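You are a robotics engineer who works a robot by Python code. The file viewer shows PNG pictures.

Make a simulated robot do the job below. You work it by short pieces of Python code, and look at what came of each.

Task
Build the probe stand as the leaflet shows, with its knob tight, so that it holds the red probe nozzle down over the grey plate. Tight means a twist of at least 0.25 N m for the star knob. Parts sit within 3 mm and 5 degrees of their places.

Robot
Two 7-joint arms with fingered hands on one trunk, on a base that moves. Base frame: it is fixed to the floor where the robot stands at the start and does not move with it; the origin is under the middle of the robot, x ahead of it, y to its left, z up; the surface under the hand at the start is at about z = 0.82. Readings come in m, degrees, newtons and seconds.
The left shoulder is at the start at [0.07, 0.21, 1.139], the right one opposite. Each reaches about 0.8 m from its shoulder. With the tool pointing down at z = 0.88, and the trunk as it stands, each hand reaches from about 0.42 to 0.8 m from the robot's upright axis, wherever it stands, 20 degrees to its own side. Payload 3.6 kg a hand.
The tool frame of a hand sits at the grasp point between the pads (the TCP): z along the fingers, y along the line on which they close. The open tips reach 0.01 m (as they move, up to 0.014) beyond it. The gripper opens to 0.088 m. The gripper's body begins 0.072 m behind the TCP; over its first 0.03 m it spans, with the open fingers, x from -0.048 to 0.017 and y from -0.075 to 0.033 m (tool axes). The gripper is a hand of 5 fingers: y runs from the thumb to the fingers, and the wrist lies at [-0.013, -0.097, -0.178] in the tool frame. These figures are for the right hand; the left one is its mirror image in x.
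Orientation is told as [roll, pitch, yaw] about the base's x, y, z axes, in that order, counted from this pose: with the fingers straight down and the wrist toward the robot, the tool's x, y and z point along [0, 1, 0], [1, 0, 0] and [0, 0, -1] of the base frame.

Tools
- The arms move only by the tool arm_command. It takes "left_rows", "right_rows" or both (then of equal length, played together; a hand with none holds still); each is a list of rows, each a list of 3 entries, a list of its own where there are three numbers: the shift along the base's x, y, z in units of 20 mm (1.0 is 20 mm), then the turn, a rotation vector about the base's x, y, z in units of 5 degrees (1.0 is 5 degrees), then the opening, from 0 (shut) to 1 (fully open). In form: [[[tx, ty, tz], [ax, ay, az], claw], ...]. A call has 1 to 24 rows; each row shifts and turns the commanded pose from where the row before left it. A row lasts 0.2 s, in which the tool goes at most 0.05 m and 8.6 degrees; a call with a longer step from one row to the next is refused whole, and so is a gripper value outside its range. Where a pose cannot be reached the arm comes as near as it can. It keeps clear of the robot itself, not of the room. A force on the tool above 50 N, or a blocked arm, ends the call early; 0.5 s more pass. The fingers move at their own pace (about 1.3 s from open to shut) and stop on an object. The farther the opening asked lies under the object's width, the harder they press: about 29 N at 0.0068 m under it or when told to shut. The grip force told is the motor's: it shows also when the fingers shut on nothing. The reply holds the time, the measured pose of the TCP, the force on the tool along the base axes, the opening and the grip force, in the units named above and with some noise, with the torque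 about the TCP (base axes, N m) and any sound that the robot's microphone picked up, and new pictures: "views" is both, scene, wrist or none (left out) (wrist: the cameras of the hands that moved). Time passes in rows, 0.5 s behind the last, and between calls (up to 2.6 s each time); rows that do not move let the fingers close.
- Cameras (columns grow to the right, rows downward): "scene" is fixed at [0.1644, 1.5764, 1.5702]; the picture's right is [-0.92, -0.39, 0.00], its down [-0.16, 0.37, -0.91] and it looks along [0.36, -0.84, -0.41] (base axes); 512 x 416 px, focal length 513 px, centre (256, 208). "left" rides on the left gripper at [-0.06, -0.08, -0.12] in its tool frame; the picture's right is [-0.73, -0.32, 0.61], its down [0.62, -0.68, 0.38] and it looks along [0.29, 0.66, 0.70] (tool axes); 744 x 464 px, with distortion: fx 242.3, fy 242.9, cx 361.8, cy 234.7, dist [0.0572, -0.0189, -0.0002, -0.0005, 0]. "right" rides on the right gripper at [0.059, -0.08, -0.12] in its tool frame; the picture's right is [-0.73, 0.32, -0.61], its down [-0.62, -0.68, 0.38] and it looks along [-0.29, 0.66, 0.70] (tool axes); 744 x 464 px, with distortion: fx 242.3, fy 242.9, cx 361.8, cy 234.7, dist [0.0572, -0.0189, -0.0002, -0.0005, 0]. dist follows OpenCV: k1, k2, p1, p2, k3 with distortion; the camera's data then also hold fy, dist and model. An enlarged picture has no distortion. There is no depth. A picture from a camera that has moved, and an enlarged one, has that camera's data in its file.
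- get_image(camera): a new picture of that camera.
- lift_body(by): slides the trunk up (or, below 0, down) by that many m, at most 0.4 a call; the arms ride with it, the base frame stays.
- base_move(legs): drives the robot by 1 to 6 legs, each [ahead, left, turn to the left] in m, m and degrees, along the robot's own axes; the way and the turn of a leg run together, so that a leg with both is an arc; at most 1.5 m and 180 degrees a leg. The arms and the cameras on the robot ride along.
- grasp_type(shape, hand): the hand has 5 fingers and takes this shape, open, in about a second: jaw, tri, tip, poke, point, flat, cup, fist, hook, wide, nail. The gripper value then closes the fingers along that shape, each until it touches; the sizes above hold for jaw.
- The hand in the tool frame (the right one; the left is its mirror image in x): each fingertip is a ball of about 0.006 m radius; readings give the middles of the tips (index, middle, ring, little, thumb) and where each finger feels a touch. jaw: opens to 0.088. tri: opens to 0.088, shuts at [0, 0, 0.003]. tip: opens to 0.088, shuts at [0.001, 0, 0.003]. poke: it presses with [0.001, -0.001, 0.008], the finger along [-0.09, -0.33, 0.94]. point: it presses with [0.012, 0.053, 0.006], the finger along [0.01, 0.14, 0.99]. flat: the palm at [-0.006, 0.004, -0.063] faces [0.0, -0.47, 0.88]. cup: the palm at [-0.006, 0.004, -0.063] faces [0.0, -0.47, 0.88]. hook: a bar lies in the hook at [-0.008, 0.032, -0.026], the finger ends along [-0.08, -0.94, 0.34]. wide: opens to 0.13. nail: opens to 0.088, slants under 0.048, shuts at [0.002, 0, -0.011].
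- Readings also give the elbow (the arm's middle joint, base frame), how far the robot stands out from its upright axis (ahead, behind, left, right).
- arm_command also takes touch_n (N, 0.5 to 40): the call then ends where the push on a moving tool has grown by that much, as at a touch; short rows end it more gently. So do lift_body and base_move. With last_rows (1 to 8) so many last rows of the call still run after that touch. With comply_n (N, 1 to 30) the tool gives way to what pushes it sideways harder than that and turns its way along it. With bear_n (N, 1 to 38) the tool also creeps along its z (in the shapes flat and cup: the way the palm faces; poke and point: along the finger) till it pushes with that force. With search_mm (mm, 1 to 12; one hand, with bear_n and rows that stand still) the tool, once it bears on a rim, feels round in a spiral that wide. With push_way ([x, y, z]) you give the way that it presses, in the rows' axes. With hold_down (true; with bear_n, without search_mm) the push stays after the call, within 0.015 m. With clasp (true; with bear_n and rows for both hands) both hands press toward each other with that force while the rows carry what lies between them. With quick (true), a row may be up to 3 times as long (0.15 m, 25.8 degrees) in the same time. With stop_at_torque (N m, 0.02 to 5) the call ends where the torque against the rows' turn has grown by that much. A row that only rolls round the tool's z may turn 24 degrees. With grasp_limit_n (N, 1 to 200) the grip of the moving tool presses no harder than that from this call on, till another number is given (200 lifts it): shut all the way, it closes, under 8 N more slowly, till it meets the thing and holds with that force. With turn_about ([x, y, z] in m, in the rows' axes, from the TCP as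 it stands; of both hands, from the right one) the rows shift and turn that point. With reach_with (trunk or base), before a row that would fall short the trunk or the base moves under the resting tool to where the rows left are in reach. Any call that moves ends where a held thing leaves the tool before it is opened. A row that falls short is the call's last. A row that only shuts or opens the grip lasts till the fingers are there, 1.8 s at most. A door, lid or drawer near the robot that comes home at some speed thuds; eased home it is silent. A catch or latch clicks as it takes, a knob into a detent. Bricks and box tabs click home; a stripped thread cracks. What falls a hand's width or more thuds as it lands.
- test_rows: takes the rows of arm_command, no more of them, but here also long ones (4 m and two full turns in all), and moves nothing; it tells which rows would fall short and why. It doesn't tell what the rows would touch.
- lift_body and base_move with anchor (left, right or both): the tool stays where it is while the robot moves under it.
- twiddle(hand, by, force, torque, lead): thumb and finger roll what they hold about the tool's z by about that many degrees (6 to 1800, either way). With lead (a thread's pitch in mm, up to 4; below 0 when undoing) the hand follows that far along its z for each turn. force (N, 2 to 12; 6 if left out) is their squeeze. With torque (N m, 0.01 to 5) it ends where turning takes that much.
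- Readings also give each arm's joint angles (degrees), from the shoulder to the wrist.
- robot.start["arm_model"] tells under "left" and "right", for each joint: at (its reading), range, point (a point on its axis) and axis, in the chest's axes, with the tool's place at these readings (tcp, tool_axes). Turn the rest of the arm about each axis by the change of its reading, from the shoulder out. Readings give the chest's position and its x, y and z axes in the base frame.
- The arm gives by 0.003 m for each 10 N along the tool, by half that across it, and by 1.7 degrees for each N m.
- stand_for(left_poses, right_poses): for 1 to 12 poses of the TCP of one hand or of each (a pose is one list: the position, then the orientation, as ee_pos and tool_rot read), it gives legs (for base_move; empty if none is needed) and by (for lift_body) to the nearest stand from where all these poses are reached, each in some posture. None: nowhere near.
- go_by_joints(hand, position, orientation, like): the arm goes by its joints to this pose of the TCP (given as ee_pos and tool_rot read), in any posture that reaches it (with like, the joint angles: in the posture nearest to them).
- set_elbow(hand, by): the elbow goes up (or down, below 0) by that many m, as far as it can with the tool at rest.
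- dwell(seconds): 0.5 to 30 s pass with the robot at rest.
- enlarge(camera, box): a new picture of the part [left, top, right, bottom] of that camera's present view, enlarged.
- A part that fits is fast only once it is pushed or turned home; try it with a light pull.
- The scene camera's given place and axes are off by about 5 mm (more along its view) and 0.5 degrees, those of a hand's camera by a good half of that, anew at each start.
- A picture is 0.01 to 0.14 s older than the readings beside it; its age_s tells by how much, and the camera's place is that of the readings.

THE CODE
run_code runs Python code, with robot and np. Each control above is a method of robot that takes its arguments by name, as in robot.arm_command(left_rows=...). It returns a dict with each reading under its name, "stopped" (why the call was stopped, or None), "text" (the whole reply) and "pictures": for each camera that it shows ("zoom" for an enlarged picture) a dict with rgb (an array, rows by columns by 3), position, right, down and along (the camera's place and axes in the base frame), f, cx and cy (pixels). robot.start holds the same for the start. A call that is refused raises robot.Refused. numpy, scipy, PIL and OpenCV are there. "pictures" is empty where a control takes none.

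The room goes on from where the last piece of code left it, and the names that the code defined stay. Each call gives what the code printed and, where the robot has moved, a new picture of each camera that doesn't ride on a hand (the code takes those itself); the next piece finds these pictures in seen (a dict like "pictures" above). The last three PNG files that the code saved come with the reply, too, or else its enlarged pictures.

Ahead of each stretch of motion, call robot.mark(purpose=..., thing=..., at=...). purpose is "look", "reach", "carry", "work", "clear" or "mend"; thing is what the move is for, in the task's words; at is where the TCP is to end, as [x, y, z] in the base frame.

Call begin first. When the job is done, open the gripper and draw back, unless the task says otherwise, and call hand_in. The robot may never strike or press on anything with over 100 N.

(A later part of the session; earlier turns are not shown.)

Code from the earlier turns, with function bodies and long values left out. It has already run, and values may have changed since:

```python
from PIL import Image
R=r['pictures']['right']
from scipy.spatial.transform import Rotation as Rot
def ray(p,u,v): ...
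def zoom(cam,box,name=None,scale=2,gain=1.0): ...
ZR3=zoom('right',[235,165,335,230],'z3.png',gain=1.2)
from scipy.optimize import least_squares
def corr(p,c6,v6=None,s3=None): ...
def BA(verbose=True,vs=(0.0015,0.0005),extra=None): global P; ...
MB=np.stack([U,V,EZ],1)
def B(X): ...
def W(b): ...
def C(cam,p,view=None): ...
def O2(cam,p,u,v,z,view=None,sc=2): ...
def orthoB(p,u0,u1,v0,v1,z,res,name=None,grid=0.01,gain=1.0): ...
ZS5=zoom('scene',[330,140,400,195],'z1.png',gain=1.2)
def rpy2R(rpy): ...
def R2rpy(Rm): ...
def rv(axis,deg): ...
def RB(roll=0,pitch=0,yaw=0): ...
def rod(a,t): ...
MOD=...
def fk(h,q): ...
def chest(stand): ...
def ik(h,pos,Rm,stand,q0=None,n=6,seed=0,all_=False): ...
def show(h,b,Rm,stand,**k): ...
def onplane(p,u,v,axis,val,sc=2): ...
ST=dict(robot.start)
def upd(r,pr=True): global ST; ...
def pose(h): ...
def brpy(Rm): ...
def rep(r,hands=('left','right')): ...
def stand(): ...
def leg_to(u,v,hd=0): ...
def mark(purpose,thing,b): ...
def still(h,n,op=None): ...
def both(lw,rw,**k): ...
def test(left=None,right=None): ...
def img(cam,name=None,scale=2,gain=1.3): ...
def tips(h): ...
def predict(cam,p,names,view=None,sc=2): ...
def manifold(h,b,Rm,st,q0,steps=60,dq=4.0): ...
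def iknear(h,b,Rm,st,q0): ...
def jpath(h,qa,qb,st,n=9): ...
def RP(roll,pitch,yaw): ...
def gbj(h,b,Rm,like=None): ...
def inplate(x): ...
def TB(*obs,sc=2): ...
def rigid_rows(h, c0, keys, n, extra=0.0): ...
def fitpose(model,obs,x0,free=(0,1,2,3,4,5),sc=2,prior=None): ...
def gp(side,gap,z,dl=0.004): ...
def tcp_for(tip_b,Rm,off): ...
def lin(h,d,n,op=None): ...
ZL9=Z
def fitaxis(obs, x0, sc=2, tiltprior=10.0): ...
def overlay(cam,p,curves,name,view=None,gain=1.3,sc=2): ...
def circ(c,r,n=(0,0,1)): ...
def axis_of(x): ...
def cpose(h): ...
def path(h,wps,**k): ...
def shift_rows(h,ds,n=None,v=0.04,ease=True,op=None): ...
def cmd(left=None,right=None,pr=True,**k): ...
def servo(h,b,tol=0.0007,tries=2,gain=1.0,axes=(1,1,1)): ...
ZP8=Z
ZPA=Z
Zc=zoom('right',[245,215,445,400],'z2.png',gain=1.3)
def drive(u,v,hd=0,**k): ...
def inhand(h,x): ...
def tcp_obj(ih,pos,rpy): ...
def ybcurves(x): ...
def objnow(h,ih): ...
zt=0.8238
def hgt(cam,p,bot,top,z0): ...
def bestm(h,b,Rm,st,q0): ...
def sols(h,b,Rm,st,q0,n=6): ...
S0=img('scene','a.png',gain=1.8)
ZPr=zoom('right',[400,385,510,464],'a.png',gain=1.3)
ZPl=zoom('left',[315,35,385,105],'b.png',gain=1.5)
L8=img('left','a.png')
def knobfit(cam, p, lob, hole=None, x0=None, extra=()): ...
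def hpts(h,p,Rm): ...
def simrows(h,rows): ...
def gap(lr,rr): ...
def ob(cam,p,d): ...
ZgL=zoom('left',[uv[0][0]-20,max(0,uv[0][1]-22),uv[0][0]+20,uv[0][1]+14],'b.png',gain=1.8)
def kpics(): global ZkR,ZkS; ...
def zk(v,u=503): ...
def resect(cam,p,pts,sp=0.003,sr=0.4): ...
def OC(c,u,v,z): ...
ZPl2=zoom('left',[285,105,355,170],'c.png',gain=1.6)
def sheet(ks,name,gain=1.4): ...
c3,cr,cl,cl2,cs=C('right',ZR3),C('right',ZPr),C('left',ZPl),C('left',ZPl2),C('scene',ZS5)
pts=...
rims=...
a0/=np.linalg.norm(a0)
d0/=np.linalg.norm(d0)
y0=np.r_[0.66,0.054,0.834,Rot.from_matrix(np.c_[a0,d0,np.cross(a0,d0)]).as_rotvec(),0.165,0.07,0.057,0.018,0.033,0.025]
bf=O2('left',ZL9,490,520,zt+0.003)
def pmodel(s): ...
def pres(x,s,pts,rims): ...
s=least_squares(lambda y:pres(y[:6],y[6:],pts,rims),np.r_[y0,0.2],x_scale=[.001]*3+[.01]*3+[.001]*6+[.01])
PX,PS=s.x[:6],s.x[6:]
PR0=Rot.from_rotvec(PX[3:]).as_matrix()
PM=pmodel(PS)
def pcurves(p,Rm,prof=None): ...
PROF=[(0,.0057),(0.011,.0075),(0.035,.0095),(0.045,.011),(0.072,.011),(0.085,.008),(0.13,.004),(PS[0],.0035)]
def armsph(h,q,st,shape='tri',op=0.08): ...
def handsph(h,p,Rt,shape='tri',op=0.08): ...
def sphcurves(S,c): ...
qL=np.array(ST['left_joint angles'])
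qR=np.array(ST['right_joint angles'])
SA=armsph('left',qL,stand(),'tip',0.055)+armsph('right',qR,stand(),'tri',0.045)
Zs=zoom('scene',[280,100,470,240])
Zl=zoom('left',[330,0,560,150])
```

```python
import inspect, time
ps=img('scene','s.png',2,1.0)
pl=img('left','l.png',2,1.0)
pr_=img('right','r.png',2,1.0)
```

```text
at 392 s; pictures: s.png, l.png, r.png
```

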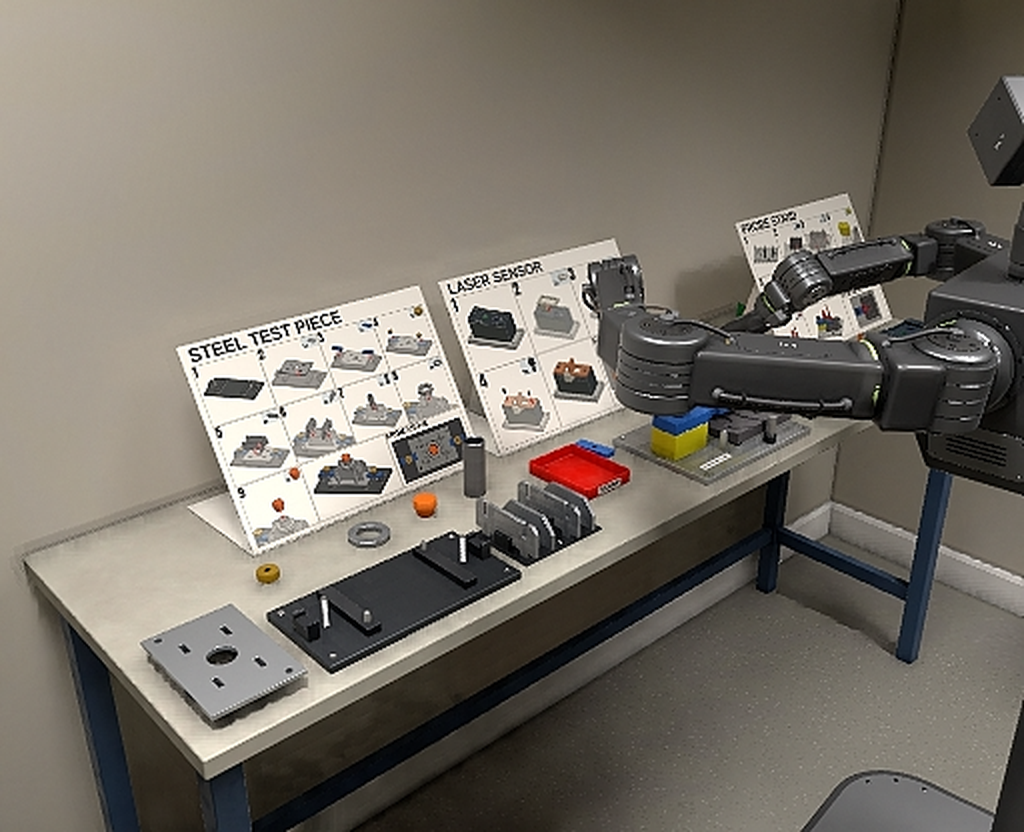

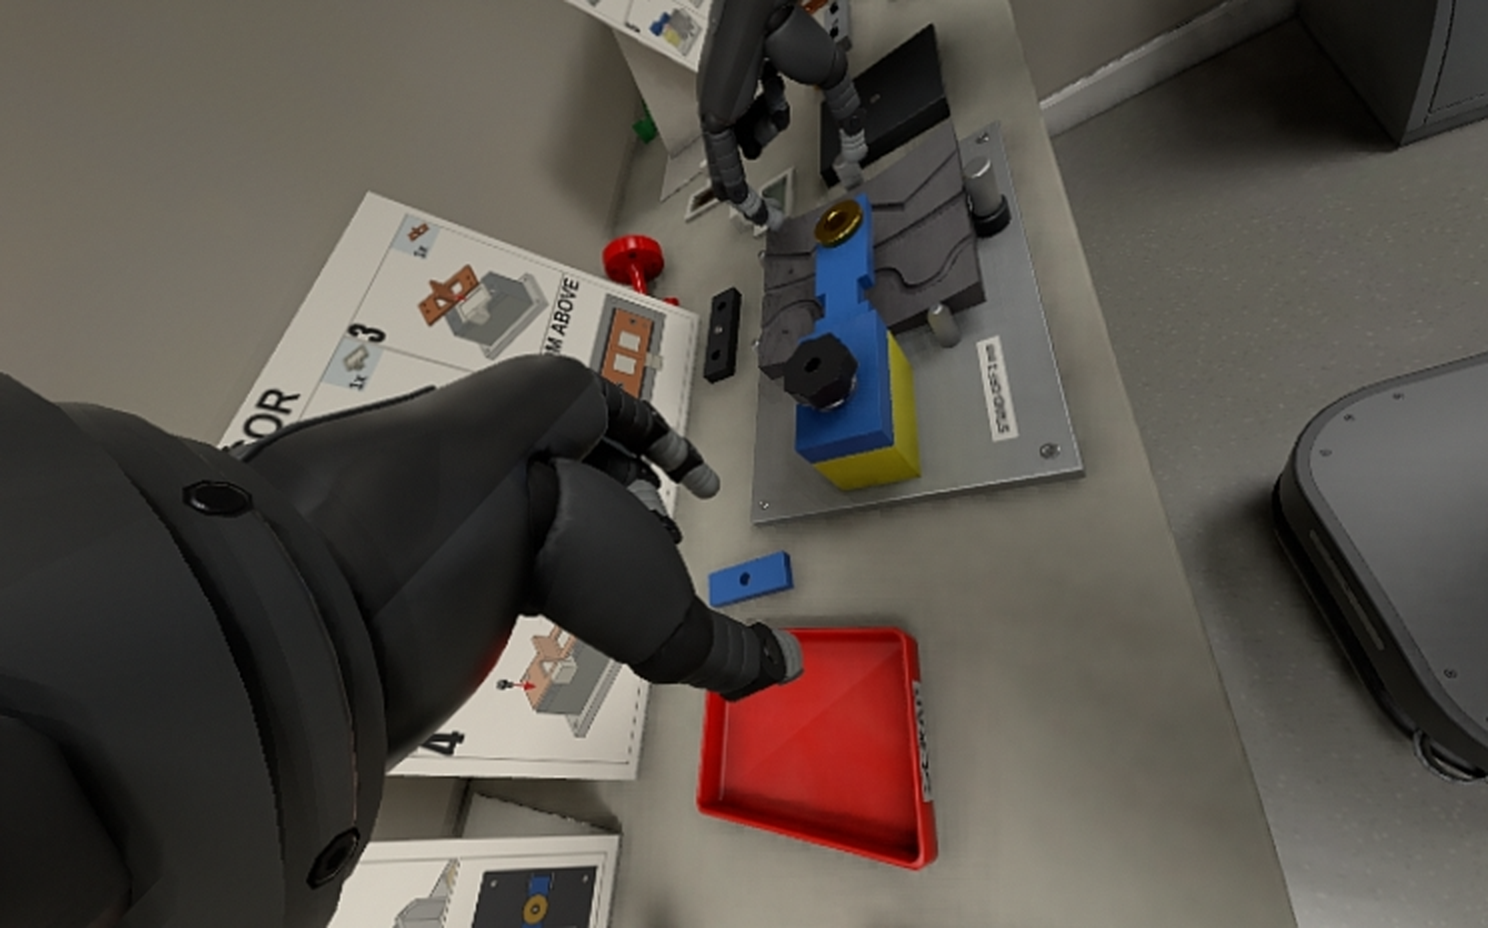

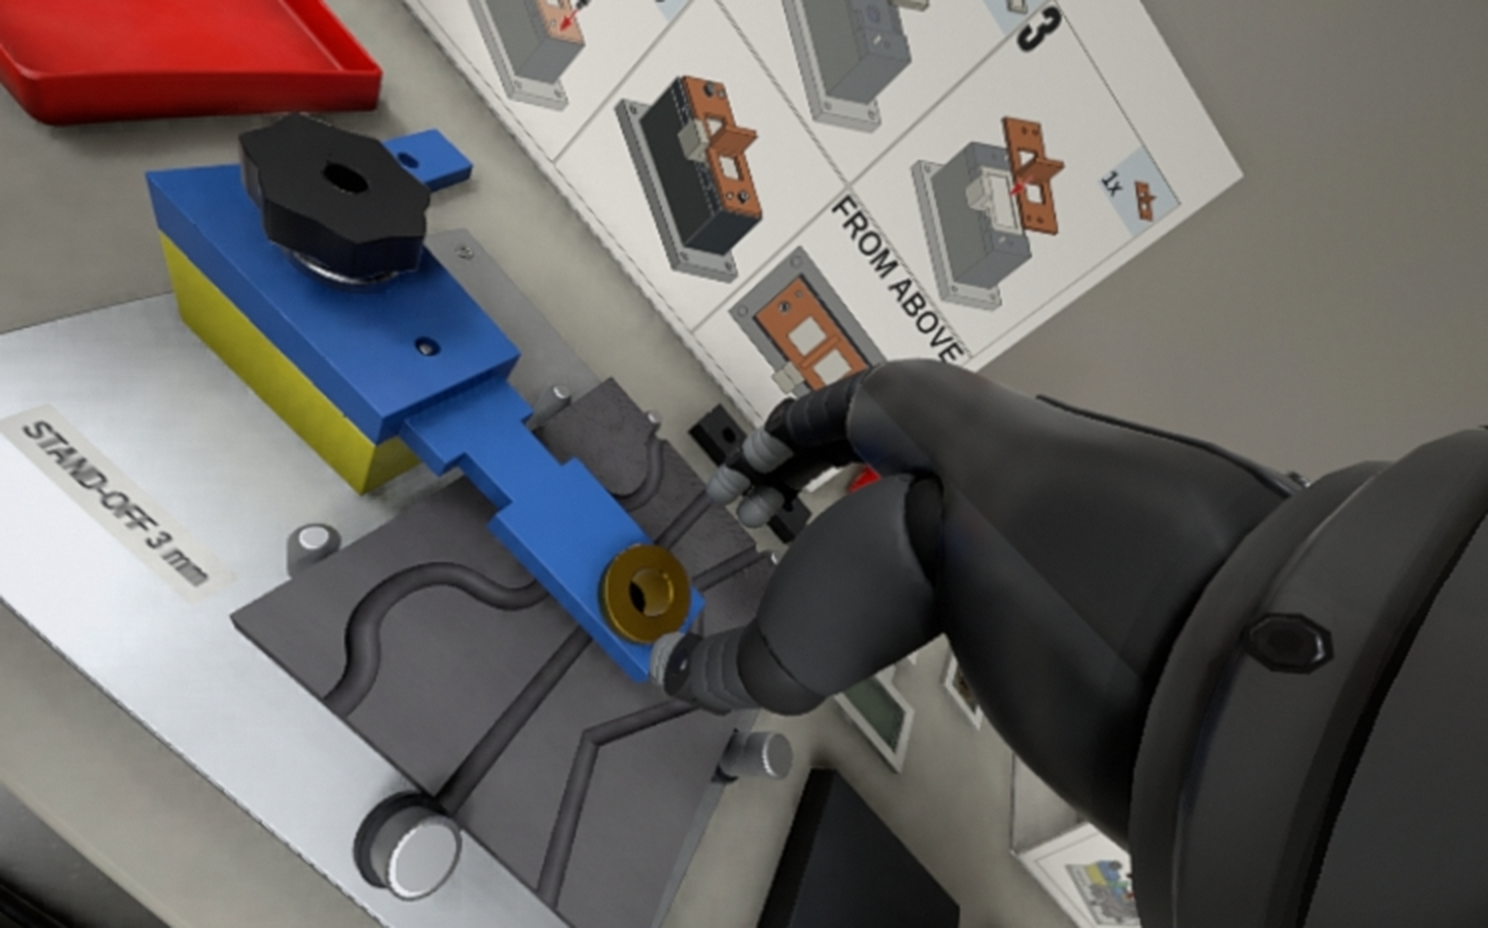

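```python
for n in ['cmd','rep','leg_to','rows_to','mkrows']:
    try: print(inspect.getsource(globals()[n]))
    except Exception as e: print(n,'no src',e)
for k,v in list(globals().items()):
    if isinstance(v,dict) and 'rgb' in v: print(k,v['rgb'].shape,np.round(B(v['position']),2),round(v['f']),end=' | ')
print()
print(robot.start['arm_model']['left'])
print({k:v for k,v in ST.items() if k not in('text',)})
```

```text
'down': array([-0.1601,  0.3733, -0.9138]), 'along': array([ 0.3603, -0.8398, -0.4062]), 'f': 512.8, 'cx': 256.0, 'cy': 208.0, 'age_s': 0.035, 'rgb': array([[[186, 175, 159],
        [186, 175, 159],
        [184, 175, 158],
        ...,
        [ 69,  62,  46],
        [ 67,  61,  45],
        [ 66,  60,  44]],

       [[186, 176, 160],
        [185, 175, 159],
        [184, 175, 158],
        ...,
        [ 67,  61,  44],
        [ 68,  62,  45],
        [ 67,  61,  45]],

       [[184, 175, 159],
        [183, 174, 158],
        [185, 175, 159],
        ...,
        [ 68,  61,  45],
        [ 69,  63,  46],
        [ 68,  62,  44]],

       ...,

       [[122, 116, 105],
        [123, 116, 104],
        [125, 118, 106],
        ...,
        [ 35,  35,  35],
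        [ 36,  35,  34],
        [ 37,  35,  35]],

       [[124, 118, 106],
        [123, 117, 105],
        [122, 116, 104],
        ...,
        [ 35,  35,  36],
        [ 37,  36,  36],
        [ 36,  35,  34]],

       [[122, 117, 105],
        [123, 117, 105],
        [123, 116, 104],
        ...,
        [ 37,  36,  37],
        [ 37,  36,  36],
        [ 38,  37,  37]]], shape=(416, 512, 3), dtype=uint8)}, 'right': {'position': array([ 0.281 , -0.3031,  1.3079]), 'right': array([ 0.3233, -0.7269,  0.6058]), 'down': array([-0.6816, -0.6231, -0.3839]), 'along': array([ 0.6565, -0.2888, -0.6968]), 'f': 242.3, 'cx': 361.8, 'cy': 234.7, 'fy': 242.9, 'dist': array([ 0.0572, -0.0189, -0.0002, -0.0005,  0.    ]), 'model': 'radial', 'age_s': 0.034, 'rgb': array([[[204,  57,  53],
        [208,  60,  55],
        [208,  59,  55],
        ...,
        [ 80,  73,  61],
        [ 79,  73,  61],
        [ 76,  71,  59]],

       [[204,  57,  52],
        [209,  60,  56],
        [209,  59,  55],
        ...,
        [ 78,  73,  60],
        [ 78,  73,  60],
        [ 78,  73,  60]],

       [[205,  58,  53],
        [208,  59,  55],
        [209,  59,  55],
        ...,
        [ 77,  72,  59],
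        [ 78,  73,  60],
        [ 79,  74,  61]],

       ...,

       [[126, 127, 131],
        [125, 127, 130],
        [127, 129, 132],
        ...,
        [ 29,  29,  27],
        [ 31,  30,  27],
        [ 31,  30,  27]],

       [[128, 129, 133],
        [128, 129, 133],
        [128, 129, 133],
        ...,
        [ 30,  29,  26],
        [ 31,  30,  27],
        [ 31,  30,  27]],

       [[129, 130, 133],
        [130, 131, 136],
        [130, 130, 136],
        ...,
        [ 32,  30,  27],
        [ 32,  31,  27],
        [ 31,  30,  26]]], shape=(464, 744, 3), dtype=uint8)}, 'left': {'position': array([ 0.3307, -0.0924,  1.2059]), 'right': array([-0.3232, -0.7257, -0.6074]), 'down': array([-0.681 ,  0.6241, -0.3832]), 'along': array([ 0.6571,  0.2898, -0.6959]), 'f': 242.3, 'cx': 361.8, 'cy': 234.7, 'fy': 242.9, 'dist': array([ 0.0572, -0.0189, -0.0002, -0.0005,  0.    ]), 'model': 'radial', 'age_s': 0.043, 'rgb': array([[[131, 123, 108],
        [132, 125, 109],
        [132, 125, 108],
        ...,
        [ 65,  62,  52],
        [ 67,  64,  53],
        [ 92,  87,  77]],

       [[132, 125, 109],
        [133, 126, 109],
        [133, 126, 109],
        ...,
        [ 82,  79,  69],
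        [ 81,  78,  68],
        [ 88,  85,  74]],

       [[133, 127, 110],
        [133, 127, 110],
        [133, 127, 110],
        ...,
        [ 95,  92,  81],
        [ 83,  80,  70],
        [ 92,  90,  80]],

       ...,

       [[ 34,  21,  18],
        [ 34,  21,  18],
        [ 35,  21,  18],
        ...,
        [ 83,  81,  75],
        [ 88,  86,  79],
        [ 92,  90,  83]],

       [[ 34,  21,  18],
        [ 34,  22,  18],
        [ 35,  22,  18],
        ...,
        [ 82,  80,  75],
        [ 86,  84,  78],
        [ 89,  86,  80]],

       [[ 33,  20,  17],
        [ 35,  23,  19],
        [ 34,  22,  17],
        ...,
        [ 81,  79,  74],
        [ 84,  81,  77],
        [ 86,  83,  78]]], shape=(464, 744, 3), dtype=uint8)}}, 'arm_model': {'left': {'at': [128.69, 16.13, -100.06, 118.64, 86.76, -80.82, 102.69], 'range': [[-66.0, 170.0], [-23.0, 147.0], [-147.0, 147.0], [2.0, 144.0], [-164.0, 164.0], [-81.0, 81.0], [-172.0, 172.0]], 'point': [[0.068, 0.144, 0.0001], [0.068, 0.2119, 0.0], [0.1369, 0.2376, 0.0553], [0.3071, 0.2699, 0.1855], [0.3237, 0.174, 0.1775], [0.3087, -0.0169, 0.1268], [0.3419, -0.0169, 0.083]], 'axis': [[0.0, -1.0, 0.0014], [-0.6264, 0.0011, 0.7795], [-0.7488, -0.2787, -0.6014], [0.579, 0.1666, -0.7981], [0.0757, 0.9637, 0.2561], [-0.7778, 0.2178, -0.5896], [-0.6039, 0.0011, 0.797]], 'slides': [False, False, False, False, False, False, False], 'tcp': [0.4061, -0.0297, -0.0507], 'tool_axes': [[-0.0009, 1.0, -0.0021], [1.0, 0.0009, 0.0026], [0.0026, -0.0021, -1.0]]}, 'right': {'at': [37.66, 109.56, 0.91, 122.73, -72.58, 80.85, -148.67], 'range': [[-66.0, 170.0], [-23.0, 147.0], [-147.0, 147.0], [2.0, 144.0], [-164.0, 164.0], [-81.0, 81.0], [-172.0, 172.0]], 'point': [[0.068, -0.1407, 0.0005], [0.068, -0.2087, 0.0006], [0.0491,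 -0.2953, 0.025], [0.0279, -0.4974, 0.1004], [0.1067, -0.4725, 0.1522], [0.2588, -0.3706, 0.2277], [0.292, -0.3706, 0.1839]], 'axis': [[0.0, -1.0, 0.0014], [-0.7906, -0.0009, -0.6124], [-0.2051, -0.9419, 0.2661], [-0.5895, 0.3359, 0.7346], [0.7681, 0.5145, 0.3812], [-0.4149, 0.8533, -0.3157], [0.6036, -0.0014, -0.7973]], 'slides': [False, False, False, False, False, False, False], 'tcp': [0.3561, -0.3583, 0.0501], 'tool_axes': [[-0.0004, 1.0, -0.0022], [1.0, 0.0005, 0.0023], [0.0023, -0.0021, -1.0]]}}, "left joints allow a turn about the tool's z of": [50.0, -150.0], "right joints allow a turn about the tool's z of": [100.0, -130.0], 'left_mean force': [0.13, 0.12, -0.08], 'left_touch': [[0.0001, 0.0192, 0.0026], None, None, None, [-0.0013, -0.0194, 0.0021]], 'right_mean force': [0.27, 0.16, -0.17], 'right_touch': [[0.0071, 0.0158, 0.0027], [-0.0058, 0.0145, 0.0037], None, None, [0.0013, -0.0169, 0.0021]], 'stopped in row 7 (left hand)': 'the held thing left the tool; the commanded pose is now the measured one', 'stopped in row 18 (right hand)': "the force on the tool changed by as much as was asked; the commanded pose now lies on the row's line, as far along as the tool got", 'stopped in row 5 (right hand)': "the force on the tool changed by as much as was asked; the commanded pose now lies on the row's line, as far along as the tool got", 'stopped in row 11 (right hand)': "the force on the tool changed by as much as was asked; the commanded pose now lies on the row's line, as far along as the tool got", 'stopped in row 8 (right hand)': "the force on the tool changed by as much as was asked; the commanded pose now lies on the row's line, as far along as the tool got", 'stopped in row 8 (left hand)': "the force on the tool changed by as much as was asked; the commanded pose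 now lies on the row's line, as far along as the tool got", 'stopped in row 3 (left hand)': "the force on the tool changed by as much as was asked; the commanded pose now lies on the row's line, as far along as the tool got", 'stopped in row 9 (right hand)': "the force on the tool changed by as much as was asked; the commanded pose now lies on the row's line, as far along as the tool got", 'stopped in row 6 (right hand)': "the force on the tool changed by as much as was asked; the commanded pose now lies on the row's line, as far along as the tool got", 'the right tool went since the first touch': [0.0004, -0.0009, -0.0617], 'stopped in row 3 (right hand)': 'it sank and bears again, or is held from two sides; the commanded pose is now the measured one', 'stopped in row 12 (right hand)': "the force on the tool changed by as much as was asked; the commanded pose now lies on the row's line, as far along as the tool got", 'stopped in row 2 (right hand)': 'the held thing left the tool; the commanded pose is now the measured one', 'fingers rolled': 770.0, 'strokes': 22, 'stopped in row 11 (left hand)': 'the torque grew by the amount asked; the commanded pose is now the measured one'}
at 392 s; pictures: none, as the robot has not moved
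```

```python
for k,v in list(globals().items()):
    if isinstance(v,dict) and 'rgb' in v: print(k,v['rgb'].shape[:2],np.round(B(v['position']),2),round(v['f']),end=' | ')
```

```text
L (464, 744) [0.34 0.05 1.21] 242 | R (464, 744) [ 0.38 -0.16  1.31] 242 | Z (462, 744) [ 0.42 -0.38  1.1 ] 1334 | Z1 (416, 512) [-0.5   1.5   1.57] 1524 | Z2 (462, 744) [0.5  0.19 0.95] 874 | Z3 (416, 512) [-0.5   1.5   1.57] 1641 | S (416, 512) [-0.5   1.5   1.57] 513 | ZL1 (462, 744) [0.34 0.05 1.21] 584 | ZR1 (462, 744) [ 0.38 -0.16  1.31] 470 | ZR2 (462, 744) [ 0.38 -0.16  1.31] 605 | ZS1 (416, 512) [-0.5   1.5   1.57] 2666 | ZS2 (416, 512) [-0.5   1.5   1.57] 3089 | ZL2 (462, 744) [0.32 0.53 1.09] 1434 | p (462, 744) [0.39 0.26 1.1 ] 1180 | ZS3 (416, 512) [-0.5   1.5   1.57] 1811 | ZS4 (416, 512) [-0.5   1.5   1.57] 3282 | ZR3 (462, 744) [ 0.38 -0.16  1.31] 1734 | ZS5 (416, 512) [-0.5   1.5   1.57] 3751 | ZS6 (416, 512) [-0.5   1.5   1.57] 4039 | L1 (464, 744) [ 0.21 -0.04  1.21] 242 | R1 (464, 744) [ 0.17 -0.25  1.31] 242 | ZL3 (462, 744) [ 0.21 -0.04  1.21] 424 | ZR4 (462, 744) [ 0.17 -0.25  1.31] 463 | L2 (464, 744) [0.36 0.02 1.02] 242 | R2 (464, 744) [ 0.36 -0.14  1.02] 242 | ZL4 (462, 744) [0.36 0.02 1.02] 293 | ZR5 (462, 744) [ 0.36 -0.14  1.02] 391 | pl (464, 744) [0.34 0.45 1.11] 242 | ZL5 (462, 744) [0.36 0.01 1.  ] 275 | ZS7 (416, 512) [-0.5   1.5   1.57] 3089 | R3 (464, 744) [ 0.33 -0.1   1.  ] 242 | ZL6 (462, 744) [0.35 0.01 1.  ] 275 | ZL7 (462, 744) [0.36 0.18 1.  ] 275 | R4 (464, 744) [0.35 0.06 1.  ] 242 | ZS8 (416, 512) [-0.5   1.5   1.57] 2625 | ZS9 (416, 512) [-0.5   1.5   1.57] 3282 | L4 (464, 744) [0.36 0.18 1.  ] 242 | ZR6 (462, 744) [0.35 0.06 1.  ] 453 | L5 (464, 744) [0.36 0.18 1.  ] 242 | ZS10 (416, 512) [-0.5   1.5   1.57] 3282 | L6 (464, 744) [0.39 0.27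 1.09] 242 | R6 (464, 744) [0.37 0.08 0.99] 242 | ZS (416, 512) [-0.5   1.5   1.57] 3202 | ZL8 (462, 744) [0.39 0.26 1.09] 370 | ZL9 (462, 744) [0.39 0.26 1.1 ] 1180 | ZR (462, 744) [ 0.32 -0.01  1.08] 1152 | ZL (462, 744) [0.32 0.53 1.09] 682 | R7 (464, 744) [0.27 0.14 1.16] 242 | R8 (464, 744) [0.46 0.79 1.16] 242 | ZY (462, 744) [0.36 0.33 1.05] 543 | ZP8 (462, 744) [ 0.42 -0.38  1.1 ] 1017 | ZPA (462, 744) [ 0.42 -0.38  1.1 ] 1334 | ZY2 (462, 744) [ 0.46 -0.45  0.99] 518 | R9 (464, 744) [0.41 0.   1.08] 242 | Zc (462, 744) [ 0.44 -0.44  1.01] 618 | L7 (464, 744) [0.31 0.25 1.09] 242 | S0 (416, 512) [-0.5   1.5   1.57] 513 | ZB (462, 744) [0.32 0.53 1.09] 450 | ZB2 (416, 512) [-0.5   1.5   1.57] 2152 | ZPr (462, 744) [0.27 0.14 1.16] 1482 | ZPl (462, 744) [0.32 0.53 1.09] 1690 | ZWr (462, 744) [0.27 0.14 1.16] 1131 | L8 (464, 744) [0.51 1.18 1.09] 242 | ZaL (462, 744) [0.34 0.45 1.11] 521 | ZaR (462, 744) [0.36 0.34 1.01] 425 | ZSleaf (416, 512) [-0.5   1.5   1.57] 2245 | ZkL (462, 744) [0.34 0.3  1.04] 946 | ZkR (462, 744) [0.41 0.   1.08] 1669 | L9 (464, 744) [0.26 0.63 1.1 ] 242 | ZgL (462, 744) [0.32 0.55 1.08] 3079 | ZwR (462, 744) [0.35 0.25 1.02] 874 | ZwL (462, 744) [0.32 0.55 1.08] 1662 | ZkS (416, 512) [-0.5   1.5   1.57] 5333 | ZbR (462, 744) [0.35 0.19 1.05] 672 | L10 (464, 744) [0.34 0.45 1.11] 242 | ZbL (462, 744) [0.34 0.45 1.11] 1443 | cL (462, 744) [0.34 0.45 1.11] 521 | R11 (464, 744) [ 0.44 -0.15  0.96] 242 | ZPl2 (462, 744) [0.34 0.45 1.11] 1759 | c3 (462, 744) [ 0.38 -0.16  1.31] 1734 | cr (462, 744) [0.28 0.14 1.15] 1482 | cl (462, 744) [0.31 0.54 1.1 ] 1690 | cl2 (462, 744) [0.34 0.46 1.11] 1759 | cs (416, 512) [-0.5   1.5   1.57] 3751 | Zs (416, 512) [-0.5   1.5   1.57] 1382 | Zl (462, 744) [0.34 0.45 1.11] 777 | Zr (464, 744) [0.35 0.19 1.05]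 242 | ps (416, 512) [-0.5   1.5   1.57] 513 | pr_ (464, 744) [0.35 0.19 1.05] 242 |
at 392 s; pictures: none, as the robot has not moved
```

```python
def show(p,name,sc=2,gain=1.0):
    im=Image.fromarray((255*(p['rgb']/255.)**(1/gain)).astype(np.uint8)); im.resize((im.width*sc,im.height*sc),Image.LANCZOS).save(name)
show(ZP8,'a.png'); show(ZPA,'b.png'); show(ZR3,'c.png')
```

```text
at 392 s; pictures: a.png, b.png, c.png
```

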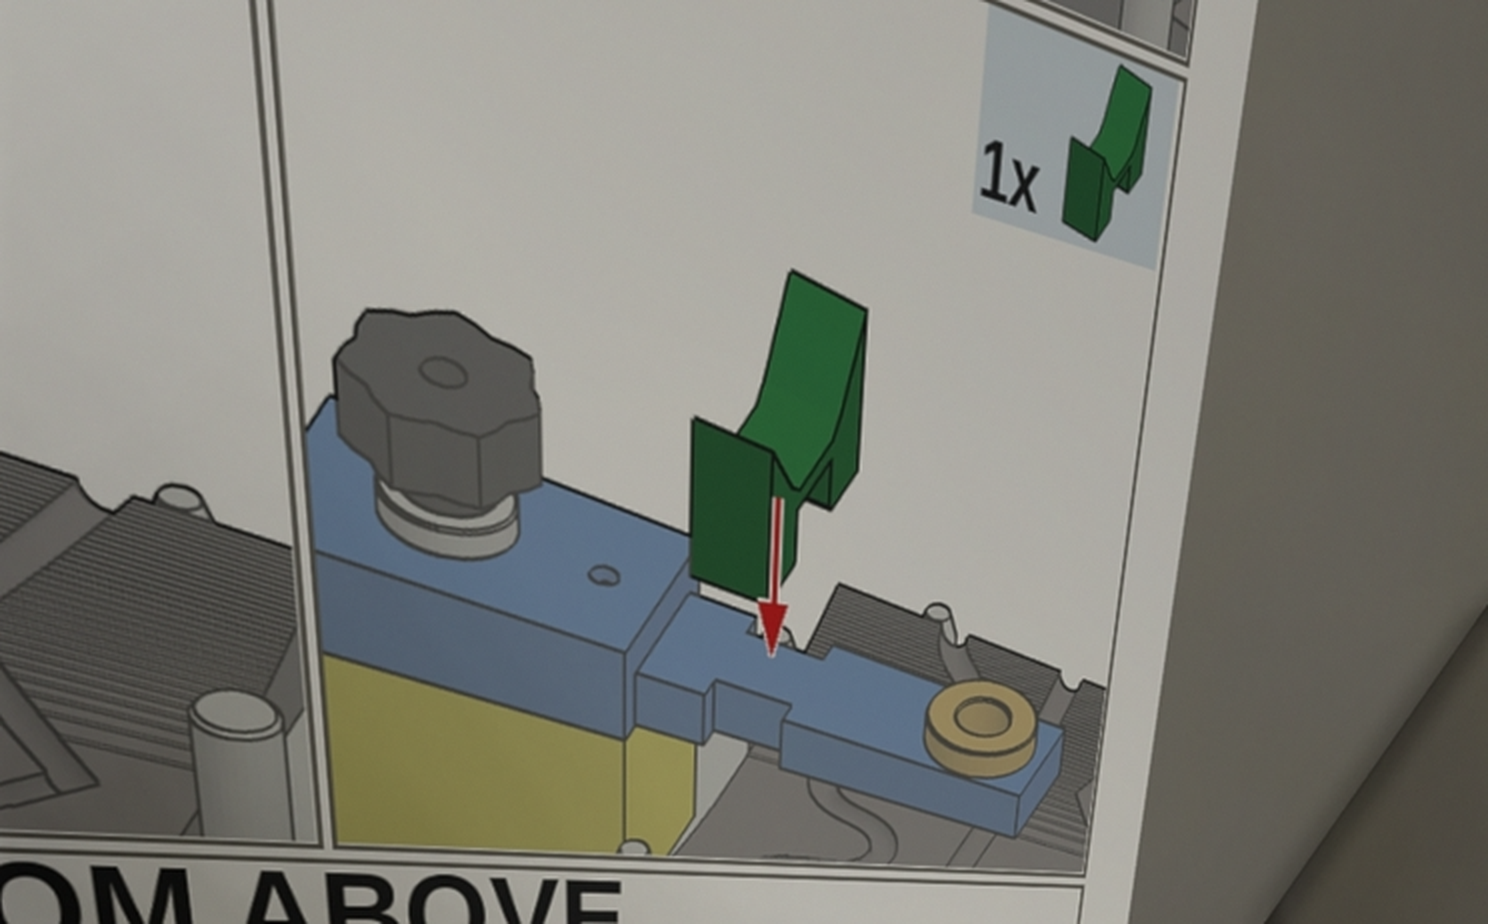

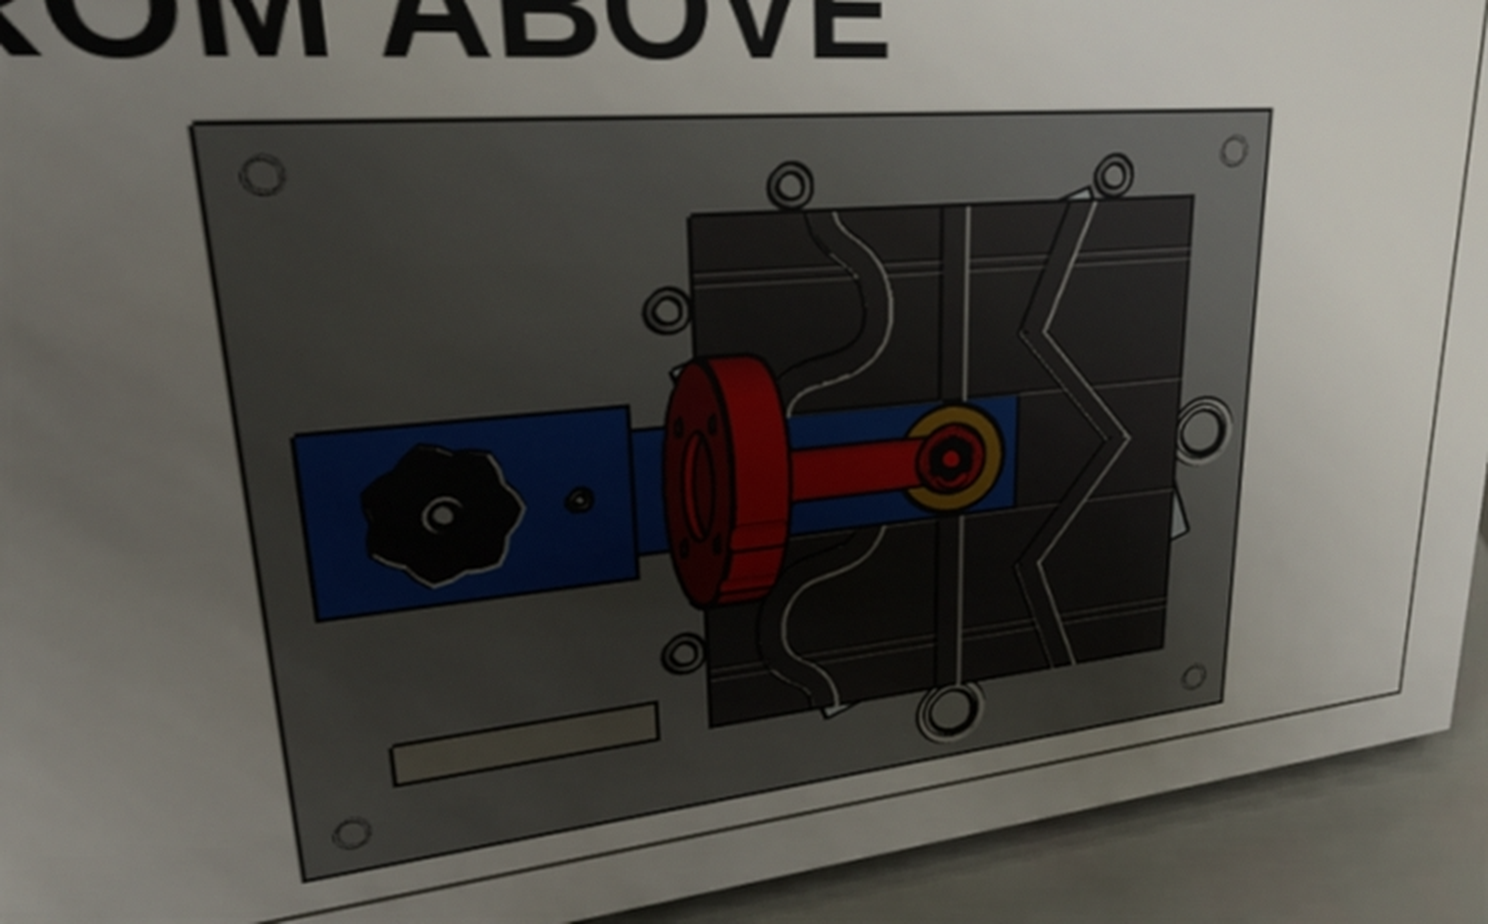

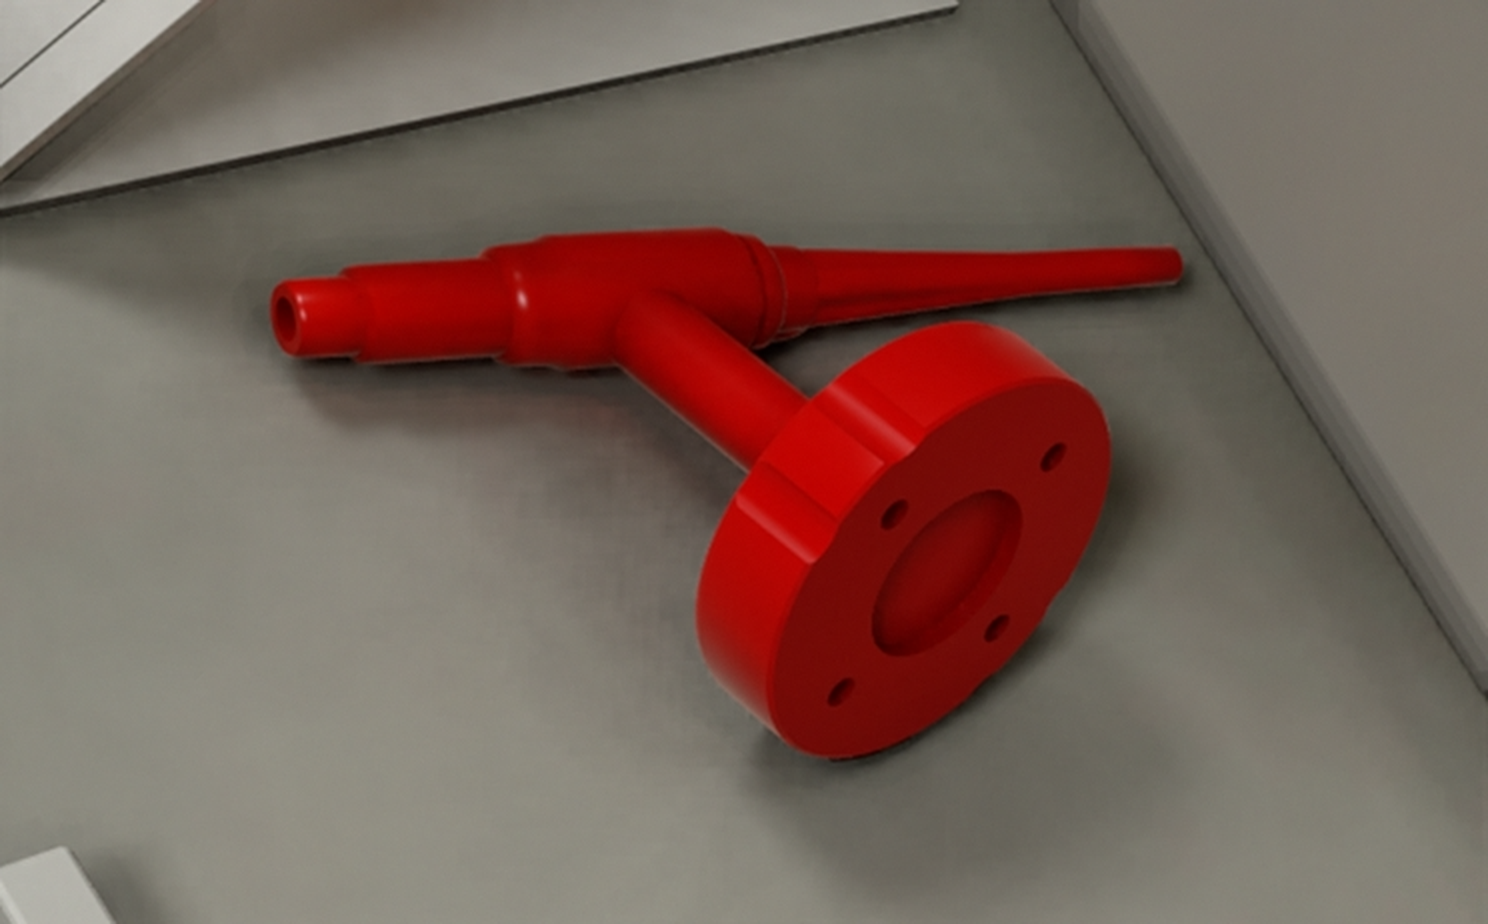

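```python
from scipy.optimize import least_squares, minimize
def sd_box(P,lo,hi):
    lo=np.array(lo);hi=np.array(hi);q=np.abs(P-(lo+hi)/2)-(hi-lo)/2
    return np.linalg.norm(np.maximum(q,0),axis=1)+np.minimum(q.max(1),0)
def sd_rect(P,a,b,v0,v1,t=0.002):
    a=np.array(a);b=np.array(b);L=np.linalg.norm(b-a);e=(b-a)/L;nn=np.array([-e[1],e[0]]);D=P[:,[0,2]]-a
    return sd_box(np.c_[D@e,P[:,1],D@nn],[0,v0,-t],[L,v1,t])
def sd_tri(P,T,v,t=0.002):
    T=np.array(T);Q=P[:,[0,2]];ds=[];sg=[]
    for i in range(3):
        a=T[i];e=T[(i+1)%3]-a;w_=Q-a;tt=np.clip(w_@e/(e@e),0,1);ds.append(np.linalg.norm(w_-tt[:,None]*e,axis=1));sg.append(e[0]*w_[:,1]-e[1]*w_[:,0])
    sg=np.array(sg);ins=(sg>=0).all(0)|(sg<=0).all(0);d=np.min(ds,0)*(~ins)
    return np.hypot(d,P[:,1]-v)-t
def sd_cyl(P,c,ax,r,h0,h1):
    D=P-np.array(c);h=D@np.array(ax);rr=np.linalg.norm(D-np.outer(h,ax),axis=1);q=np.c_[rr-r,np.abs(h-(h0+h1)/2)-(h1-h0)/2]
    return np.linalg.norm(np.maximum(q,0),axis=1)+np.minimum(q.max(1),0)
ZU=np.array([0,0,1.])
ENV={'table':lambda P:sd_box(P,[0.313,-0.627,0.74],[0.845,1.19,0.8235]),
 'wall':lambda P:0.845-P[:,0],
 'laserleaf':lambda P:sd_rect(P,(0.626,0.8235),(0.777,1.087),0.085,0.51),
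 'steelleaf':lambda P:sd_rect(P,(0.60,0.8235),(0.75,1.087),0.53,0.98),
 'probeleaf':lambda P:sd_rect(P,(0.5425,0.8235),(0.686,1.09),-0.61,-0.183),
 'brace':lambda P:np.minimum(sd_tri(P,[(0.5425,0.8235),(0.7276,0.8235),(0.662,1.045)],-0.265),sd_tri(P,[(0.5425,0.8235),(0.7276,0.8235),(0.662,1.045)],-0.53)),
 'plate':lambda P:sd_box(P,[0.34,0.05,0.82],[0.535,0.335,0.869]),
 'pins':lambda P:np.minimum(sd_cyl(P,[0.353,0.15,0.82],ZU,0.009,0,0.062),sd_cyl(P,[0.436,0.066,0.82],ZU,0.009,0,0.062)),
 'arm':lambda P:np.minimum(sd_box(P,[0.42,0.133,0.82],[0.453,0.245,0.896]),sd_box(P,[0.412,0.243,0.82],[0.461,0.328,0.898])),
 'knob':lambda P:sd_cyl(P,[0.437,0.2915,0.82],ZU,0.021,0,0.107),
 'tray':lambda P:sd_box(P,[0.40,0.41,0.82],[0.56,0.52,0.845]),
 'rack':lambda P:sd_box(P,[0.34,0.54,0.82],[0.58,0.75,0.92]),
 'sensor':lambda P:sd_box(P,[0.36,-0.5,0.82],[0.54,-0.3,0.905]),
}
def sd_probe(P,p,Rm):
    Q=(P-p)@Rm; ex=np.array([1.,0,0])
    d=[sd_cyl(Q,PM['ci'],PM['f'],0.0363,0,0.0164),sd_cyl(Q,PM['ci'],PM['f'],0.0065,-0.055,0),sd_cyl(Q,[0,0,0],ex,0.0075,0,0.035),sd_cyl(Q,[0,0,0],ex,0.011,0.035,0.082),sd_cyl(Q,[0,0,0],ex,0.0065,0.082,0.12),sd_cyl(Q,[0,0,0],ex,0.004,0.12,0.165)]
    return np.min(d,0)
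def SA(S): return np.array([s[0] for s in S])@MB,np.array([s[1] for s in S]),[s[2] for s in S]
def clr(S,env,skip={}):
    P,r,nm=SA(S);out={}
    for k,f in env.items():
        d=f(P)-r
        if k in skip: d=np.where([n in skip[k] for n in nm],1,d)
        i=d.argmin();out[k]=(round(d[i]*1000),nm[i])
    return {k:v for k,v in sorted(out.items(),key=lambda t:t[1][0]) if v[0]<60}
print(B(np.array([1.,2,3])),np.array([1.,2,3])@MB)
PP0=PX[:3].copy(); 
ya=np.radians(-0.8); PR1=rv(ZU,-0.8)@np.array([[0,0,-1.],[0,1,0],[1,0,0]]); PP1=np.array([0.4355,0.151,0.861]); print(PR1,np.linalg.det(PR1))
def ggrasp(phi,psi,chi=0,r=0.025):
    f=PM['f'];g=PM['g'];n=np.array([0,0,1.]);ph=np.radians(phi);ps_=np.radians(psi)
    y=-f;z=np.cos(ph)*n-np.sin(ph)*g;Rg=np.c_[np.cross(y,z),y,z]@rv([1,0,0],chi)
    return PM['ci']+0.0082*f+r*(-np.cos(ps_)*n+np.sin(ps_)*g)-0.003*Rg[:,2],Rg
def gpose(G,p,Rm): return p+Rm@G[0],MB@Rm@G[1]
for phi in(-10,0,5,10,15):
  for psi in(0,20):
    G=ggrasp(phi,psi)
    o=[]
    for p,Rm in((PP0,PR0),(PP1,PR1)):
        b,Rt=gpose(G,p,Rm); S=handsph('left',W(b),Rt,'tri',0.04)+[(W(b)+Rt@np.array([0.013,-0.097,-0.178]),0.05,'wrist')]
        o.append(clr(S,dict(ENV,probe=lambda P:sd_probe(P,p,Rm))))
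    print(phi,psi,o[0],'\n      ',o[1])
```

```text
[0.0903 2.2342 3.    ] [0.0903 2.2342 3.    ]
[[ 0.      0.014  -0.9999]
 [ 0.      0.9999  0.014 ]
 [ 1.      0.      0.    ]] 0.9999999999999998
-10 0 {'probe': (10, 'tip'), 'laserleaf': (36, 'knuck'), 'wall': (39, 'cam'), 'table': (42, 'tip')} 
       {'laserleaf': (-18, 'wrist'), 'plate': (1, 'knuck'), 'probe': (10, 'tip'), 'arm': (17, 'tip'), 'knob': (32, 'tip'), 'table': (41, 'wrist')}
-10 20 {'probe': (9, 'tip'), 'wall': (31, 'cam'), 'laserleaf': (38, 'knuck'), 'table': (40, 'tip')} 
       {'laserleaf': (-12, 'wrist'), 'plate': (9, 'knuck'), 'probe': (9, 'tip'), 'arm': (25, 'tip'), 'knob': (36, 'tip'), 'table': (50, 'wrist')}
0 0 {'probe': (10, 'tip'), 'wall': (16, 'cam'), 'laserleaf': (35, 'knuck'), 'table': (42, 'tip')} 
       {'laserleaf': (-7, 'wrist'), 'probe': (10, 'tip'), 'plate': (12, 'knuck'), 'arm': (18, 'tip'), 'knob': (32, 'tip'), 'table': (58, 'knuck')}
0 20 {'wall': (8, 'cam'), 'probe': (10, 'tip'), 'laserleaf': (36, 'knuck'), 'table': (40, 'tip')} 
       {'laserleaf': (-2, 'wrist'), 'probe': (10, 'tip'), 'plate': (20, 'knuck'), 'arm': (25, 'tip'), 'knob': (36, 'tip')}
5 0 {'wall': (6, 'cam'), 'probe': (10, 'tip'), 'laserleaf': (34, 'knuck'), 'table': (42, 'tip')} 
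       {'laserleaf': (0, 'wrist'), 'probe': (10, 'tip'), 'plate': (18, 'knuck'), 'arm': (18, 'tip'), 'knob': (32, 'tip')}
5 20 {'wall': (-3, 'cam'), 'probe': (10, 'tip'), 'laserleaf': (35, 'knuck'), 'table': (39, 'tip')} 
       {'laserleaf': (6, 'wrist'), 'probe': (10, 'tip'), 'arm': (25, 'tip'), 'plate': (26, 'knuck'), 'knob': (36, 'tip')}
10 0 {'wall': (-4, 'cam'), 'probe': (10, 'tip'), 'laserleaf': (33, 'knuck'), 'table': (41, 'tip')} 
       {'laserleaf': (9, 'wrist'), 'probe': (10, 'tip'), 'arm': (18, 'tip'), 'plate': (23, 'curl'), 'knob': (32, 'tip')}
10 20 {'wall': (-13, 'cam'), 'probe': (10, 'tip'), 'laserleaf': (35, 'knuck'), 'table': (39, 'tip')} 
       {'probe': (10, 'tip'), 'laserleaf': (14, 'wrist'), 'arm': (26, 'tip'), 'plate': (31, 'curl'), 'knob': (36, 'tip')}
15 0 {'wall': (-14, 'cam'), 'probe': (10, 'tip'), 'laserleaf': (33, 'knuck'), 'table': (41, 'tip')} 
       {'probe': (10, 'tip'), 'laserleaf': (18, 'wrist'), 'arm': (18, 'tip'), 'plate': (27, 'curl'), 'knob': (32, 'tip')}
15 20 {'wall': (-22, 'cam'), 'probe': (10, 'tip'), 'laserleaf': (36, 'knuck'), 'table': (38, 'tip')} 
       {'probe': (10, 'tip'), 'laserleaf': (24, 'wrist'), 'arm': (26, 'tip'), 'plate': (36, 'curl'), 'knob': (36, 'tip')}
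at 392 s; pictures: none, as the robot has not moved
```

```python
def fkb(h,Q,st):
    """batch FK in bench frame. Q (n,7); st (4,) or (n,4)"""
    m=MOD[h];Q=np.atleast_2d(Q);n=len(Q);st=np.broadcast_to(np.array(st,float),(n,4));a=np.radians(st[:,2])
    Rm=np.zeros((n,3,3));Rm[:,0,0]=np.cos(a);Rm[:,0,1]=-np.sin(a);Rm[:,1,0]=np.sin(a);Rm[:,1,1]=np.cos(a);Rm[:,2,2]=1
    t=st[:,[0,1,3]].copy();pp=[];aa=[]
    for i in range(7):
        pp.append(Rm@m['pt'][i]+t);ax=m['ax'][i]/np.linalg.norm(m['ax'][i]);aa.append(Rm@ax)
        K=np.array([[0,-ax[2],ax[1]],[ax[2],0,-ax[0]],[-ax[1],ax[0],0]]);th=np.radians(Q[:,i]-m['at'][i])[:,None,None]
        Qm=np.eye(3)+np.sin(th)*K+(1-np.cos(th))*(K@K);t=t+np.einsum('nij,nj->ni',Rm,m['pt'][i]-Qm@m['pt'][i]);Rm=Rm@Qm
    return Rm@m['tcp']+t,Rm@m['Rt'],np.stack(pp,1),np.stack(aa,1)
def hmodel(h,shape,op):
    S=handsph(h,np.zeros(3),np.eye(3),shape,op);return np.array([s[0] for s in S]),np.array([s[1] for s in S]),[s[2] for s in S]
def sphb(h,Q,st,HM):
    p,Rt,pp,aa=fkb(h,Q,st);P=[p[:,None]+np.einsum('nij,kj->nki',Rt,HM[0])]
    w,e,s=pp[:,5],pp[:,3],pp[:,1]
    P.append(np.stack([w+k*0.017*aa[:,5] for k in(-1,0,1)]+[w+(e-w)*t for t in np.linspace(0.12,0.88,10)]+[e+k*0.02*aa[:,3] for k in(-1,1)]+[e+(s-e)*t for t in np.linspace(0.2,0.9,5)],1))
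    return np.concatenate(P,1),np.r_[HM[1],[0.042]*3,[0.043]*10,[0.052]*2,[0.055]*5],HM[2]+['wrist']*3+['fore']*10+['elbow']*2+['upper']*5,p,Rt,pp
def clrq(h,q,st,HM,env,lim=50):
    P,r,nm,p,Rt,pp=sphb(h,q,st,HM);out={}
    for k,f in env.items():
        d=f(P[0])-r;i=d.argmin();out[k]=(round(d[i]*1000),nm[i])
    return {k:v for k,v in sorted(out.items(),key=lambda t:t[1][0]) if v[0]<lim}
def qnow(h): return np.array(ST[[k for k in ST if k.startswith(h) and 'joint' in k and 'allow' not in k][0]],float)
print([k for k in ST if 'joint' in k], qnow('left'),qnow('right'))
for h in('left','right'):
    p,Rt,pp,aa=fkb(h,qnow(h),stand());print(h,np.round(p[0],4),np.round(B(pose(h)[0]),4),np.round(pp[0,3],3),np.round(B(ST[h+'_elbow']),3) if h+'_elbow' in ST else '')
print([ (k,ST[k]) for k in ST if 'stands out' in k or 'chest' in k or 'trunk' in k])
show(Zc,'a.png'); show(ZgL,'b.png',gain=1.5); show(R,'c.png')
```

```text
['left_joint angles', 'right_joint angles', "left joints allow a turn about the tool's z of", "right joints allow a turn about the tool's z of"] [ 95.7  46.3 -93.1  96.4 106.  -54.8 -20. ] [ 85.5  50.8 -91.5 118.5  50.8 -70.8  68.9]
left [0.4247 0.4166 0.9924] [0.4311 0.4109 0.9898] [0.155 0.688 1.164] [0.158 0.682 1.163]
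right [0.4325 0.1551 0.9302] [0.4388 0.149  0.9283] [ 0.233 -0.15   1.125] [ 0.237 -0.154  1.126]
[('trunk travel left (down, up)', [-0.678, 0.262]), ('stands out', [0.598, 0.267, 0.479, 0.492]), ('chest position', [0.0158, 0.2571, 1.1419]), ('chest axes', [[0.9515, -0.3076, -0.003], [0.3076, 0.9515, 0.0001], [0.0029, -0.001, 1.0]])]
at 392 s; pictures: a.png, b.png, c.png
```

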